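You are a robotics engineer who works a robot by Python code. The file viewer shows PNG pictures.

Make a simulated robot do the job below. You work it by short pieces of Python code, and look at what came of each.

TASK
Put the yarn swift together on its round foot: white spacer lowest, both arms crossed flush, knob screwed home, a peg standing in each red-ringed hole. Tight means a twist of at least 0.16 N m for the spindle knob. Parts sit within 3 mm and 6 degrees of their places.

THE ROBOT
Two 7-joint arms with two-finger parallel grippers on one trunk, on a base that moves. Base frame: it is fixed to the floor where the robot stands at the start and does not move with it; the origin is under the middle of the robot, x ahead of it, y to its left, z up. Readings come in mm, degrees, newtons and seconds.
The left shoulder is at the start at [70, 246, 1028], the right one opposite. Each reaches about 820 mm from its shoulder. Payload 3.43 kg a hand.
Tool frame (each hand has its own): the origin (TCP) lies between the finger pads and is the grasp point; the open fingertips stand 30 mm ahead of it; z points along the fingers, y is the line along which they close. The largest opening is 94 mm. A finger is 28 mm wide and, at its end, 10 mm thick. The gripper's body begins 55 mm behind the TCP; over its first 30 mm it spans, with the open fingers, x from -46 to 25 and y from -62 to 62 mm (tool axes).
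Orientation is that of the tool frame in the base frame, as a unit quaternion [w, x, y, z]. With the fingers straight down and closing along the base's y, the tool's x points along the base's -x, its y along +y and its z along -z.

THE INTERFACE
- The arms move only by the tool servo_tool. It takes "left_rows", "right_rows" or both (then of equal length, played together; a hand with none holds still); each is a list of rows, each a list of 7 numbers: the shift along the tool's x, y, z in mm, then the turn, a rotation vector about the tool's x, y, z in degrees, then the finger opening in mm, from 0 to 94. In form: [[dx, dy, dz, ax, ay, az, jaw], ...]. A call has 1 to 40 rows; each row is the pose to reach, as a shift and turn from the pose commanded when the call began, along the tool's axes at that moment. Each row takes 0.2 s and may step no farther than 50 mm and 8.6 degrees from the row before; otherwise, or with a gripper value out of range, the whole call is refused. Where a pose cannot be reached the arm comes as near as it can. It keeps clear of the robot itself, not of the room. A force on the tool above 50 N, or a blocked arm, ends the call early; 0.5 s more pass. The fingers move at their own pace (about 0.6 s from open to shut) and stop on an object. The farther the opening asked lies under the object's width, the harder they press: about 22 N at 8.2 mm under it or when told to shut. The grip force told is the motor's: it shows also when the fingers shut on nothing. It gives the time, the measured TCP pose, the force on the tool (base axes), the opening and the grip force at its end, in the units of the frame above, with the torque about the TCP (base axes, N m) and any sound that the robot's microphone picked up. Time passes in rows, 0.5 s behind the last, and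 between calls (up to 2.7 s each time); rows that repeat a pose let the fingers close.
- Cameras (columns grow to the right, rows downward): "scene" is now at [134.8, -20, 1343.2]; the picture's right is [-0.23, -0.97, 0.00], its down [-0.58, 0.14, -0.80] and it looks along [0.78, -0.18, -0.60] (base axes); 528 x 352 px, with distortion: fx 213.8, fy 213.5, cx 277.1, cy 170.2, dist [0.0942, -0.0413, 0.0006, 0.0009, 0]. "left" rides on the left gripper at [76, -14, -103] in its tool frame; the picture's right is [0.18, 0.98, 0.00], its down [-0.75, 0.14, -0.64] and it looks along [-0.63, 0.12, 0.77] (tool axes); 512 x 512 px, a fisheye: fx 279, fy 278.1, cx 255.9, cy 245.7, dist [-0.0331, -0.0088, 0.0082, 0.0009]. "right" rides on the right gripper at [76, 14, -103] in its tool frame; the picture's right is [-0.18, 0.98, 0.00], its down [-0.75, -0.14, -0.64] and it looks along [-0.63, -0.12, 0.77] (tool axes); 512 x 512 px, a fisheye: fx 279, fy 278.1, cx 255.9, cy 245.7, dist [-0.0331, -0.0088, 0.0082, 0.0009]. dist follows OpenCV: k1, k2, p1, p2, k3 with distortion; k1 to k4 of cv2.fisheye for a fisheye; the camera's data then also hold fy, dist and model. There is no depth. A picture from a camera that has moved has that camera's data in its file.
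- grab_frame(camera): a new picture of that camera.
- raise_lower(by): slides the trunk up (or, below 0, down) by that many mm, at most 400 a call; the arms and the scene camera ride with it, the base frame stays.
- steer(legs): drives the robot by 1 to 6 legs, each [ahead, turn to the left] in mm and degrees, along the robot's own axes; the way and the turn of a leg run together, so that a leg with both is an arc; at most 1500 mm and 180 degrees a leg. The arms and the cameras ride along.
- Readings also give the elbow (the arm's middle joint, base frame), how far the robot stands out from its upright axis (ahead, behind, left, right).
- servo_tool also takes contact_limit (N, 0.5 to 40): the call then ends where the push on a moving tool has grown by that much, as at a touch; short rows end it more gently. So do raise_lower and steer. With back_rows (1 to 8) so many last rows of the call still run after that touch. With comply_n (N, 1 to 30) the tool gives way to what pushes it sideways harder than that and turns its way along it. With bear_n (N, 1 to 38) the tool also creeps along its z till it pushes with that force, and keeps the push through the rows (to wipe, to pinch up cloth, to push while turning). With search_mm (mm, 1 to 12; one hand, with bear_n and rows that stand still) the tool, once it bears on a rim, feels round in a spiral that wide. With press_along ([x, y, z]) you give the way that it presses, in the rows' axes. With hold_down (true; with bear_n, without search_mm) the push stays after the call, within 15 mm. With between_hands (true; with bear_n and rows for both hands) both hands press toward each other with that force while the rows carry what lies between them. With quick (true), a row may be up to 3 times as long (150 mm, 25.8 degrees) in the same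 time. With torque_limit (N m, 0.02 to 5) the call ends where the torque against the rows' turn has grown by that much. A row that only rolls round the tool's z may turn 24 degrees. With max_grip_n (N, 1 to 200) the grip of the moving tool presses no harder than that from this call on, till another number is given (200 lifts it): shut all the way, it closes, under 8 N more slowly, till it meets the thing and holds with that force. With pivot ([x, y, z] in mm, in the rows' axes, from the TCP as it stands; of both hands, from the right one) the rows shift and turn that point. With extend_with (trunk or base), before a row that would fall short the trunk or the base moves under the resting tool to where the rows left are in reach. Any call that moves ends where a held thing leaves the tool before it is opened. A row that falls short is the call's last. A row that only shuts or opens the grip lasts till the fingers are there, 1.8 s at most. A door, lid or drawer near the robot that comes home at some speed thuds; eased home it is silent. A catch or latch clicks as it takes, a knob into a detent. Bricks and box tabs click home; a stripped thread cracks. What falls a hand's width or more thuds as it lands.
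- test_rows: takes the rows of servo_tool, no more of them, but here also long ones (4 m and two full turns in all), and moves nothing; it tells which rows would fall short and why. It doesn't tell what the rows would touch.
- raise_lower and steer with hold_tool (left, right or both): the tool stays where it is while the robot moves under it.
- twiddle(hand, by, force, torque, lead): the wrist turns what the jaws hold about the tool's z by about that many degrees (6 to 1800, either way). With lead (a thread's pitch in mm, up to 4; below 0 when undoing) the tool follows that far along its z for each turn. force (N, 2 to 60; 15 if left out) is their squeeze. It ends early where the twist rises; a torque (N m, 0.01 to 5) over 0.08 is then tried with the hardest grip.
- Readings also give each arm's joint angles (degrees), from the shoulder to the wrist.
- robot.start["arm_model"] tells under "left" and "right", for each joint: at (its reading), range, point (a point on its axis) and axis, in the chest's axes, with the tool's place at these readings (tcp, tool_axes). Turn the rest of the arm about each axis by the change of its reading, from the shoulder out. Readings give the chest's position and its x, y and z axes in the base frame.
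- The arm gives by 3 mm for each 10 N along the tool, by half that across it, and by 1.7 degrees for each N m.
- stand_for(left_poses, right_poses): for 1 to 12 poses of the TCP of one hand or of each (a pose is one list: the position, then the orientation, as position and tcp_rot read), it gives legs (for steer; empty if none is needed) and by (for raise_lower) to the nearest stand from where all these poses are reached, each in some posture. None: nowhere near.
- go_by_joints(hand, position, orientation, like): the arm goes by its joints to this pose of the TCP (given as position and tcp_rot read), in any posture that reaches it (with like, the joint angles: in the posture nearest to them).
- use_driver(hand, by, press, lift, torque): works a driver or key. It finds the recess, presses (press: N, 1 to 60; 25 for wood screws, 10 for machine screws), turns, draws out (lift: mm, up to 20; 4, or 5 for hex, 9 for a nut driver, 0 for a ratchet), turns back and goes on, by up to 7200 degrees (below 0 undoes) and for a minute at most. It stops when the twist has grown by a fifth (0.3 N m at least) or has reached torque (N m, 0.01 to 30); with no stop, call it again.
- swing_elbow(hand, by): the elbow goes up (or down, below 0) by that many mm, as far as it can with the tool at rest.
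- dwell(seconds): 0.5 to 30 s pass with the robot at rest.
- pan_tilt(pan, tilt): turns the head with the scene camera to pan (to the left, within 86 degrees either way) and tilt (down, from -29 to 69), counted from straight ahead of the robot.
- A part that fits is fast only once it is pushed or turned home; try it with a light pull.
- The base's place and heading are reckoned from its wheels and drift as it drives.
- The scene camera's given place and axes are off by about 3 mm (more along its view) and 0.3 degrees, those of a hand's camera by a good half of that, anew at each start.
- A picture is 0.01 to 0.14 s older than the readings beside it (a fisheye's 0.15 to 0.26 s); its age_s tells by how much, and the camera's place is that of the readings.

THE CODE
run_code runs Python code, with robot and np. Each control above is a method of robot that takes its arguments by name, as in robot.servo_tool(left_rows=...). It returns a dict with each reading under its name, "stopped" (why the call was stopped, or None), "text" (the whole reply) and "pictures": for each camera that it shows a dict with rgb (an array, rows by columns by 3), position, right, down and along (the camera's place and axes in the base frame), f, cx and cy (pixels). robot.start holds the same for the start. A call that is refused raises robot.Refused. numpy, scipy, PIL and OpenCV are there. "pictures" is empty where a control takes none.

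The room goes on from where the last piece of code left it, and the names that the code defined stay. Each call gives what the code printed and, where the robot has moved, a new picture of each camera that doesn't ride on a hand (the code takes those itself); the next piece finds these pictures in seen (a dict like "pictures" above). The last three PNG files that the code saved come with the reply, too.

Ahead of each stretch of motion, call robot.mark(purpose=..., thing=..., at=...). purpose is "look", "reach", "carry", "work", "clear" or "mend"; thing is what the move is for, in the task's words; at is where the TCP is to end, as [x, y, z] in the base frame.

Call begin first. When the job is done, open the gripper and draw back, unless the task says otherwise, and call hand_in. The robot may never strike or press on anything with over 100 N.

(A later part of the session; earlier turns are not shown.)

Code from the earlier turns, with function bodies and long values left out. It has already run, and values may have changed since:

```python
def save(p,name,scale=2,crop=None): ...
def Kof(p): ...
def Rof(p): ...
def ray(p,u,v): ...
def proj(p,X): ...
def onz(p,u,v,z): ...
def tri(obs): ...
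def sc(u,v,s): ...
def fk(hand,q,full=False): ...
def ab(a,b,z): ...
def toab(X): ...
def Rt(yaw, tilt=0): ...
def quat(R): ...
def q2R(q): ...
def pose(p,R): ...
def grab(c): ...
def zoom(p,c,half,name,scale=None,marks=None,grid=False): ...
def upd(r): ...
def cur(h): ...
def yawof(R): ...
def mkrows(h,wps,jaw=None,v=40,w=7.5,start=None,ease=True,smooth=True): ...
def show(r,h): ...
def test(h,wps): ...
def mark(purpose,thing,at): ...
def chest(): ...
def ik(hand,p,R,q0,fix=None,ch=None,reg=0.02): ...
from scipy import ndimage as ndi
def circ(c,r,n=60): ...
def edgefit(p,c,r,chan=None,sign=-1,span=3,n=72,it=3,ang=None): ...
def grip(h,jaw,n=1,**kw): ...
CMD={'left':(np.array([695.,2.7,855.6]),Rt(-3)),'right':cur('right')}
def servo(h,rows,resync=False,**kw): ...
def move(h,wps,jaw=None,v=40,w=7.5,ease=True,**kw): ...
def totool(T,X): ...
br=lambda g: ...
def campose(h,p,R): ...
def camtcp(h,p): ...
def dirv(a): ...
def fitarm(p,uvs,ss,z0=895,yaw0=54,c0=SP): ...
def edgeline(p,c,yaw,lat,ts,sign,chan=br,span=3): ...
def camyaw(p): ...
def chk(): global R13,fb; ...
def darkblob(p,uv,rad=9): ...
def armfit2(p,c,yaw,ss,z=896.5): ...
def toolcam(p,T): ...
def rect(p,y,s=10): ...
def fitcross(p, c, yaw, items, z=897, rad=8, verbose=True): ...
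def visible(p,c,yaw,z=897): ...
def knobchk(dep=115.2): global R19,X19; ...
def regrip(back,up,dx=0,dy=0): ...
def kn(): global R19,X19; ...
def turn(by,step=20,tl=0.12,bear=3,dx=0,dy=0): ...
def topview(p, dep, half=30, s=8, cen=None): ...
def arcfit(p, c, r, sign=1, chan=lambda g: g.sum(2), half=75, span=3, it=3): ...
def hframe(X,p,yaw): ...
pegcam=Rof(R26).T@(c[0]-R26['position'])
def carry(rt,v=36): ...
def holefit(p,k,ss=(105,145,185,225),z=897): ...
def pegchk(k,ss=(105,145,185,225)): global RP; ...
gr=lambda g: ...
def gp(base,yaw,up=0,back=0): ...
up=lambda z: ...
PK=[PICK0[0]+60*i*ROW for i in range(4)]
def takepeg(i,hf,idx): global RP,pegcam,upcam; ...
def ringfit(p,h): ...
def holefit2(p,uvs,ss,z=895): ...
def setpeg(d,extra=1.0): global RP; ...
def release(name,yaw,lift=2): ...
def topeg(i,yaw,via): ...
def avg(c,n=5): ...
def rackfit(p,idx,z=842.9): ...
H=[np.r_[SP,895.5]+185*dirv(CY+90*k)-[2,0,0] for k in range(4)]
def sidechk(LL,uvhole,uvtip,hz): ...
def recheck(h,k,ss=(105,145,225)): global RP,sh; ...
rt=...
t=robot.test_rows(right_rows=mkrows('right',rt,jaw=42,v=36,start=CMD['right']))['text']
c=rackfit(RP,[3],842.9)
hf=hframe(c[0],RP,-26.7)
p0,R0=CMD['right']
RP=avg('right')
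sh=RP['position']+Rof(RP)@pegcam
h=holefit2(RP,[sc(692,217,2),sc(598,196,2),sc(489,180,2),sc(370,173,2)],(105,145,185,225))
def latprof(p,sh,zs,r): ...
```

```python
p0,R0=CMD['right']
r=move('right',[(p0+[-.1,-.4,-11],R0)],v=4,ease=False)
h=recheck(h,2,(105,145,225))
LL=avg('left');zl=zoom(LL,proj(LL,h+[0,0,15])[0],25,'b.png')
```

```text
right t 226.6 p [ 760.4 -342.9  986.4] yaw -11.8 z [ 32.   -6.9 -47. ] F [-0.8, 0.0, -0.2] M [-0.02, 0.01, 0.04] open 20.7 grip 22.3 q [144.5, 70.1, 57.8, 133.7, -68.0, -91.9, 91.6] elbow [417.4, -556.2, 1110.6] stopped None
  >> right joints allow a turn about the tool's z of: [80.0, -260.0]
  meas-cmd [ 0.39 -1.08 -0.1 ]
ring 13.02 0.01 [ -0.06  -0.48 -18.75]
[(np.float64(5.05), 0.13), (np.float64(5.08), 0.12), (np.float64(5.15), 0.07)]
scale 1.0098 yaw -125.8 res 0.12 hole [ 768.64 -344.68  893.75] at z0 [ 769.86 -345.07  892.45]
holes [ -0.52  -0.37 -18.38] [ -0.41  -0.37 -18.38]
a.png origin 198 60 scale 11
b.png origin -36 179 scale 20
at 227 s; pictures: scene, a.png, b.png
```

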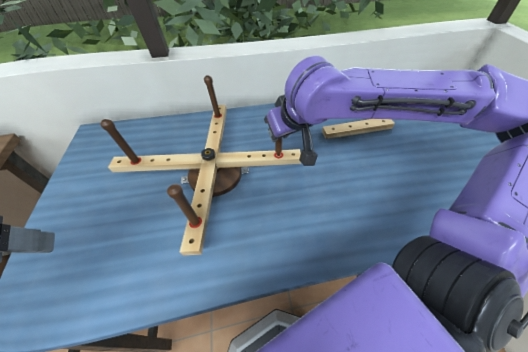

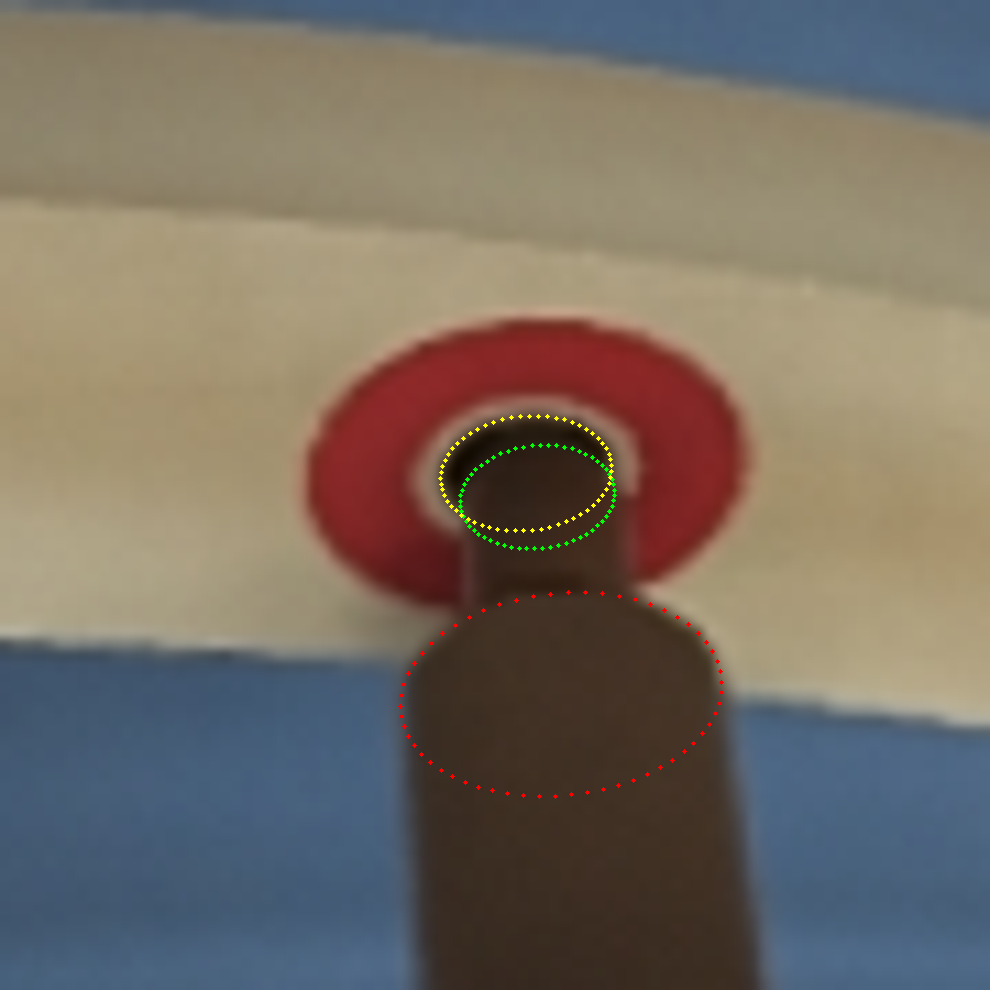

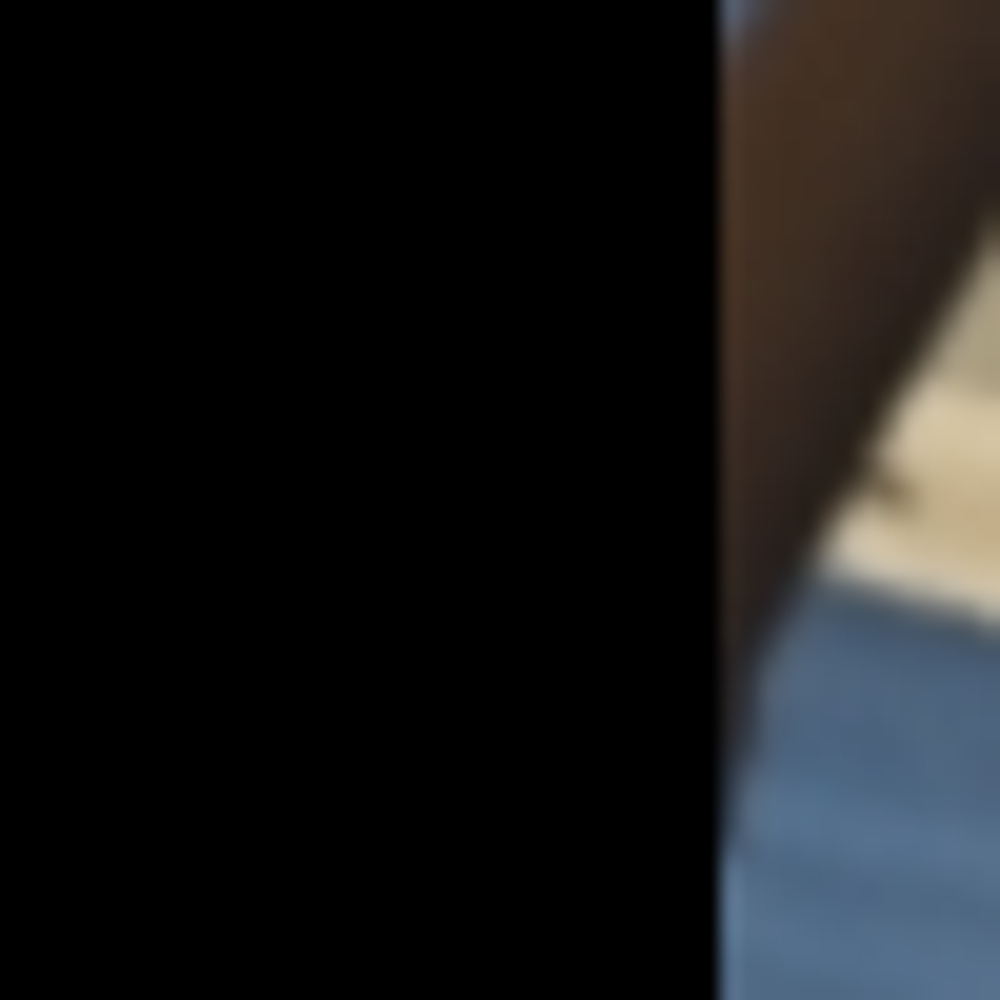

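```python
p0,R0=CMD['right'];p1=p0+[-.4,-.8,0];m0=cur('right')[0]
r=move('right',[(p1-[0,0,.5],R0),(p1-[0,0,20.5],R0)],v=2.2,ease=False,contact_limit=3)
print(cur('right')[0]-m0)
RP=p=avg('right');zoom(p,(246,110),45,'a.png')
```

```text
right t 229.2 p [ 760.3 -342.3  965.2] yaw -11.7 z [ 32.1  -6.7 -47. ] F [-0.8, 0.7, 1.4] M [0.02, 0.03, 0.03] open 20.7 grip 22.1 q [142.7, 71.2, 56.0, 135.5, -72.5, -89.8, 92.2] elbow [418.1, -561.3, 1105.7] stopped None
  >> right joints allow a turn about the tool's z of: [80.0, -260.0]
  meas-cmd [ 0.69  0.32 -0.8 ]
[ -0.1   0.6 -21.2]
a.png origin 201 65 scale 11
at 231 s; pictures: scene, a.png
```

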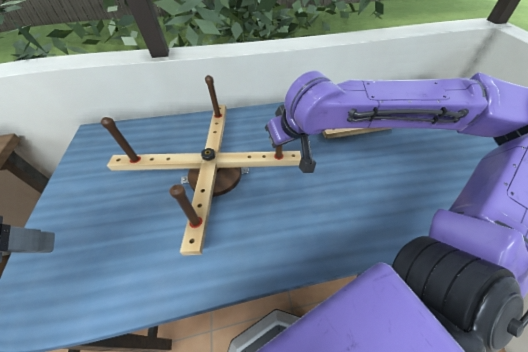

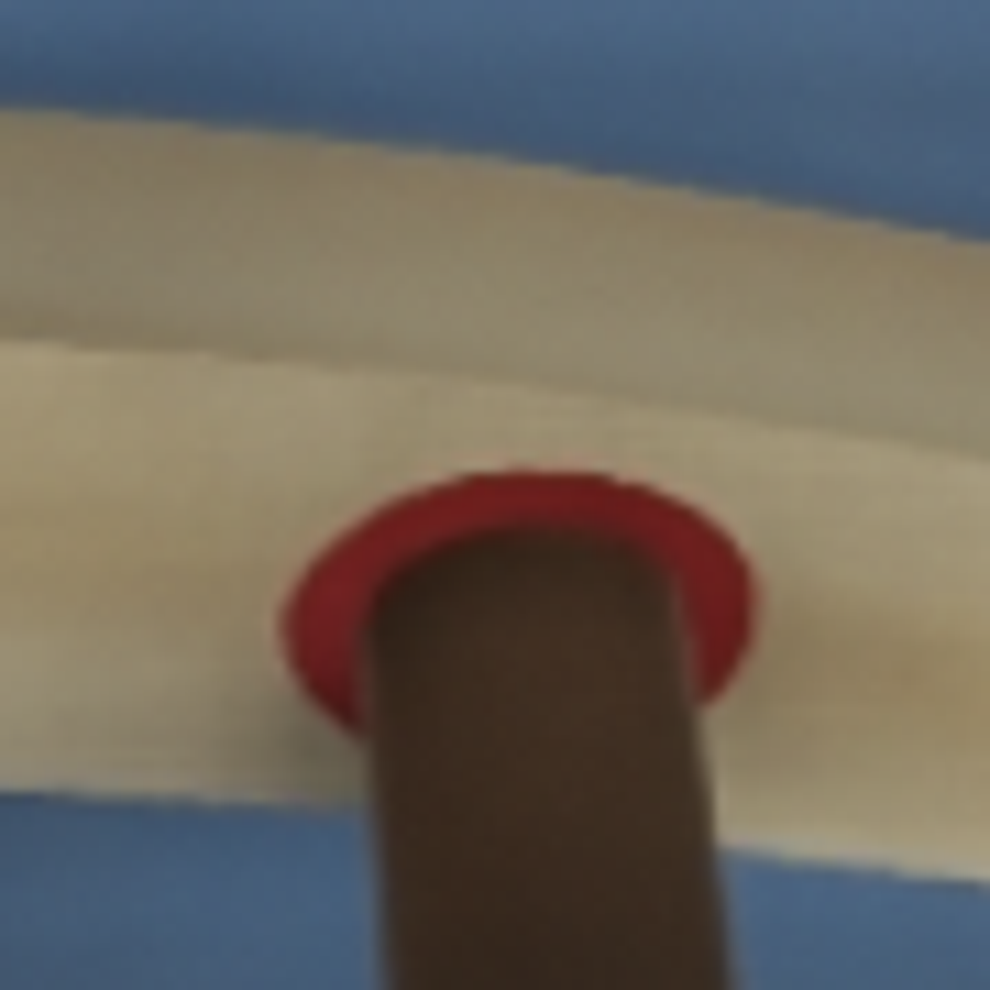

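```python
release('fourth peg',-12,1.5)
p0,R0=CMD['right']
rt=[(p0-R0[:,2]*85,R0),(p0-R0[:,2]*110,R0),((680,-480,1075),Rt(-8,30))]
t=robot.test_rows(right_rows=mkrows('right',rt,jaw=42,v=30,start=CMD['right']))['text'];print(t);assert t.startswith('every')
mark('clear','fourth peg',(680,-480,1075))
rows=mkrows('right',rt,jaw=42,v=30,start=CMD['right'])
for x in rows[4:]: x[6]=80
r=servo('right',rows)
RF=avg('right');save(RF,'right.png',2);LF=avg('left');zoom(LF,(120,170),120,'left.png');zoom(avg('scene'),(205,160),(125,105),'scene.png')
```

```text
right t 231.3 p [ 759.6 -344.1  966.1] yaw -11.9 z [ 32.   -6.9 -47. ] F [-0.8, -0.7, 0.6] M [0.04, -0.01, 0.0] open 41.5 grip 0.0 q [142.8, 71.1, 56.0, 135.4, -72.2, -89.9, 92.2] elbow [418.1, -561.3, 1105.7] stopped None
  >> right joints allow a turn about the tool's z of: [80.0, -260.0]
  meas-cmd [-0.01 -1.48 -1.4 ]
a.png origin 140 80 scale 4
every row is in reach
right t 237.3 p [ 681.6 -481.9 1073.1] yaw -7.7 z [ 28.2  -3.7 -49.8] F [0.2, 0.4, -0.5] M [-0.01, 0.04, -0.02] open 79.7 grip 0.1 q [151.7, 93.0, 71.4, 122.7, -38.2, -126.8, 74.3] elbow [347.0, -577.1, 1029.0] stopped None
  >> right joints allow a turn about the tool's z of: [90.0, -240.0]
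  meas-cmd [ 1.6 -1.9 -1.9]
left.png origin 0 50 scale 4
scene.png origin 80 55 scale 4
at 237 s; pictures: scene, right.png, left.png, scene.png
```

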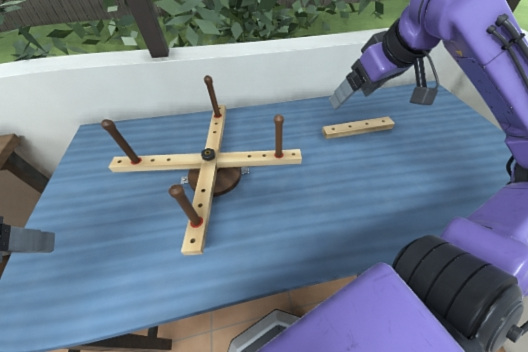

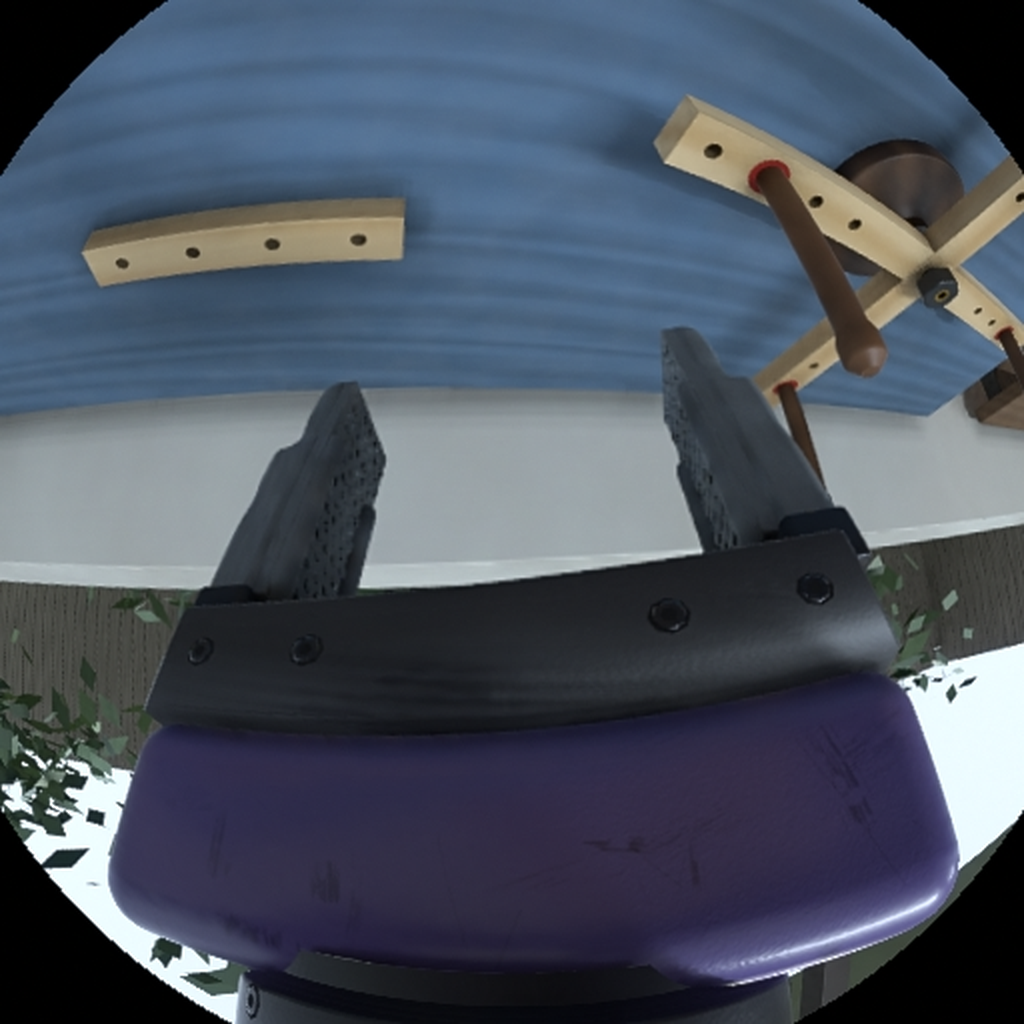

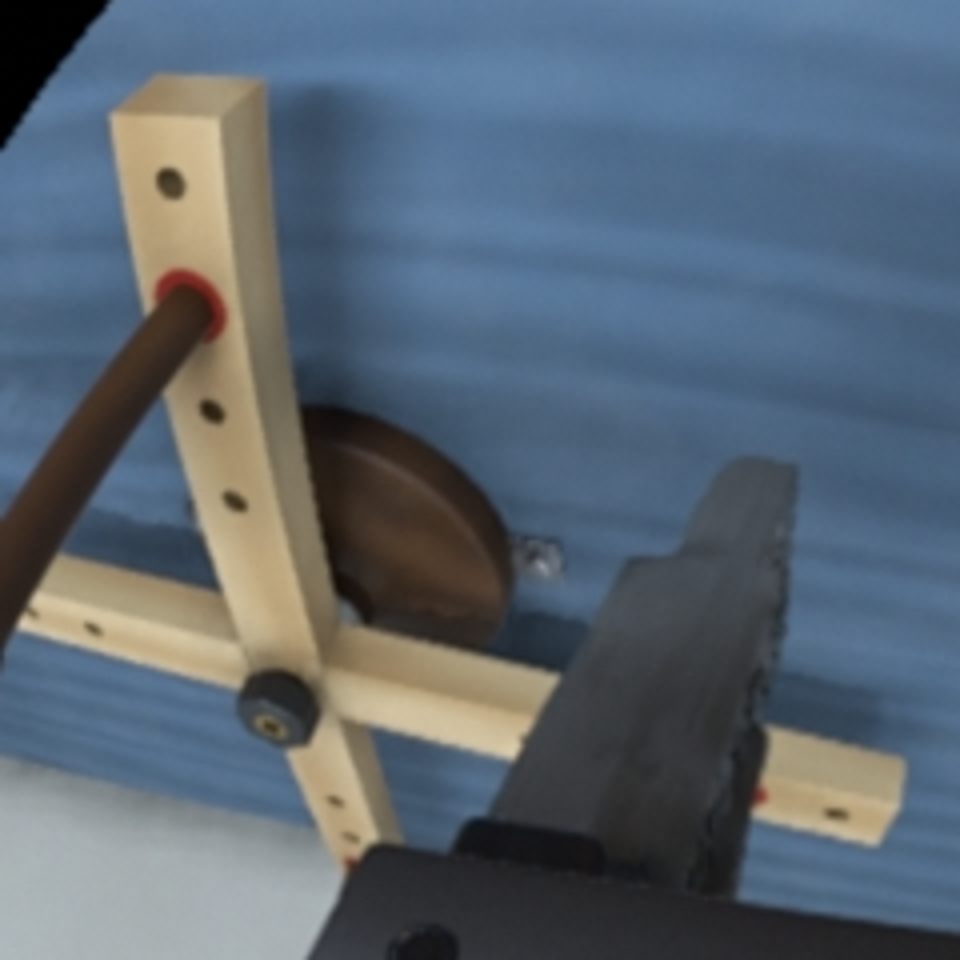

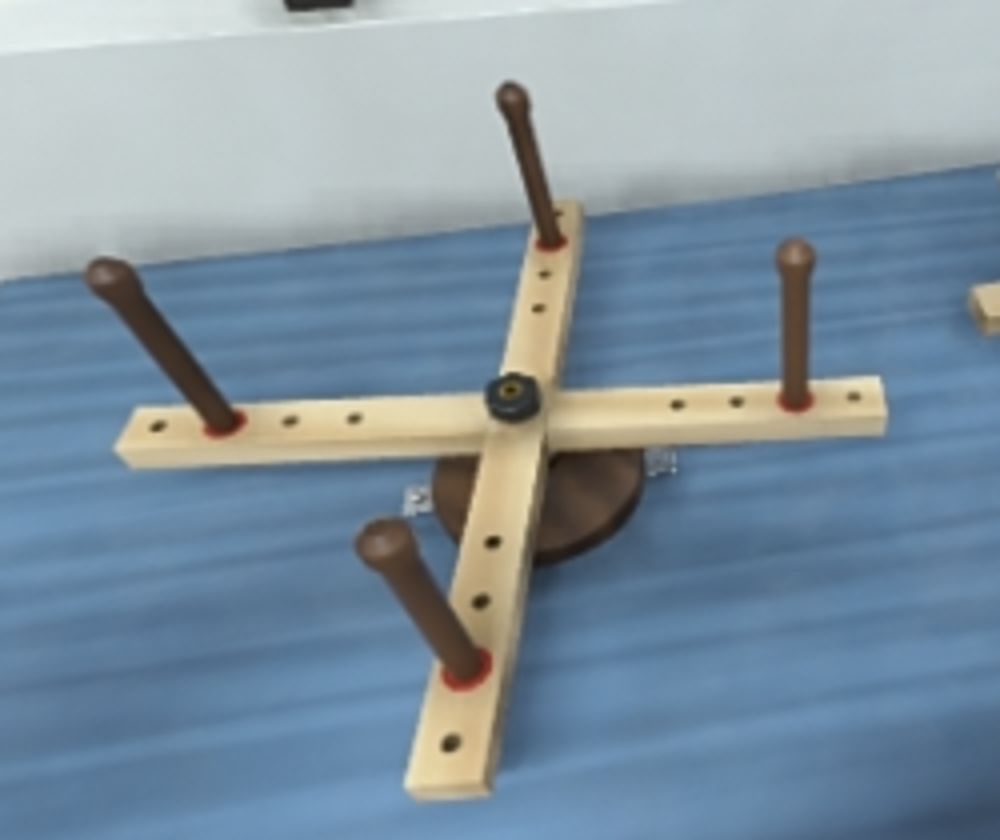

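```python
SF=avg('scene');zs=lambda u,v:(80+(u+.5)/4-.5,55+(v+.5)/4-.5)
for b,hd in [((225,421),(112,279)),((467,668),(386,545)),((795,401),(795,257)),((551,242),(512,99))]:
    B=onz(SF,*zs(*b),899);o,d=ray(SF,*zs(*hd));t=(B[:2]-o[:2])@d[:2]/(d[:2]@d[:2]);X=o+t*d
    print(B,'head height %.1f, side lean %.1f deg'%(X[2]-B[2],np.degrees(np.linalg.norm(X[:2]-B[:2])/117)))
zoom(RF,(465,130),40,'a.png')
```

```text
[988.43 -48.64 899.  ] head height 114.3, side lean 0.9 deg
[728.75 -88.24 899.  ] head height 114.9, side lean 0.6 deg
[ 770.07 -345.67  899.  ] head height 118.0, side lean 0.3 deg
[1030.35 -306.5   899.  ] head height 116.8, side lean 0.3 deg
a.png origin 425 90 scale 12
at 237 s; pictures: a.png
```

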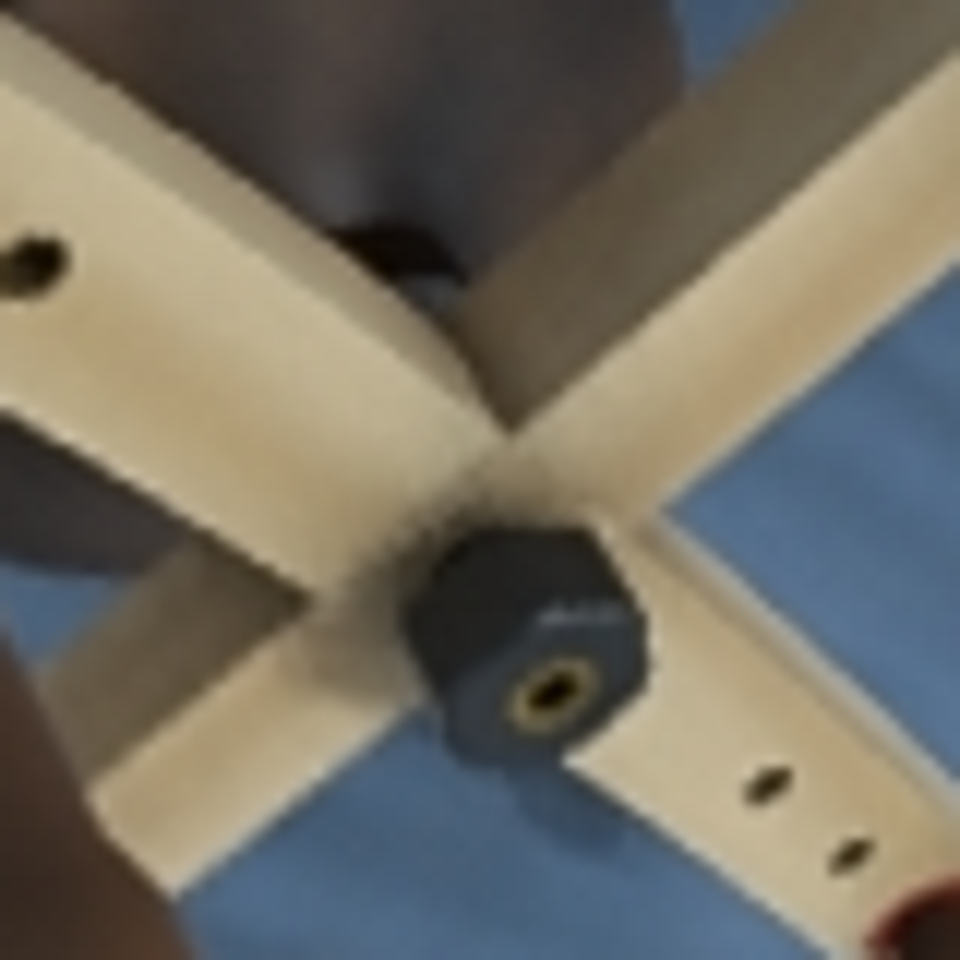

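Request:
hand_in()

```text
Handed in.
```

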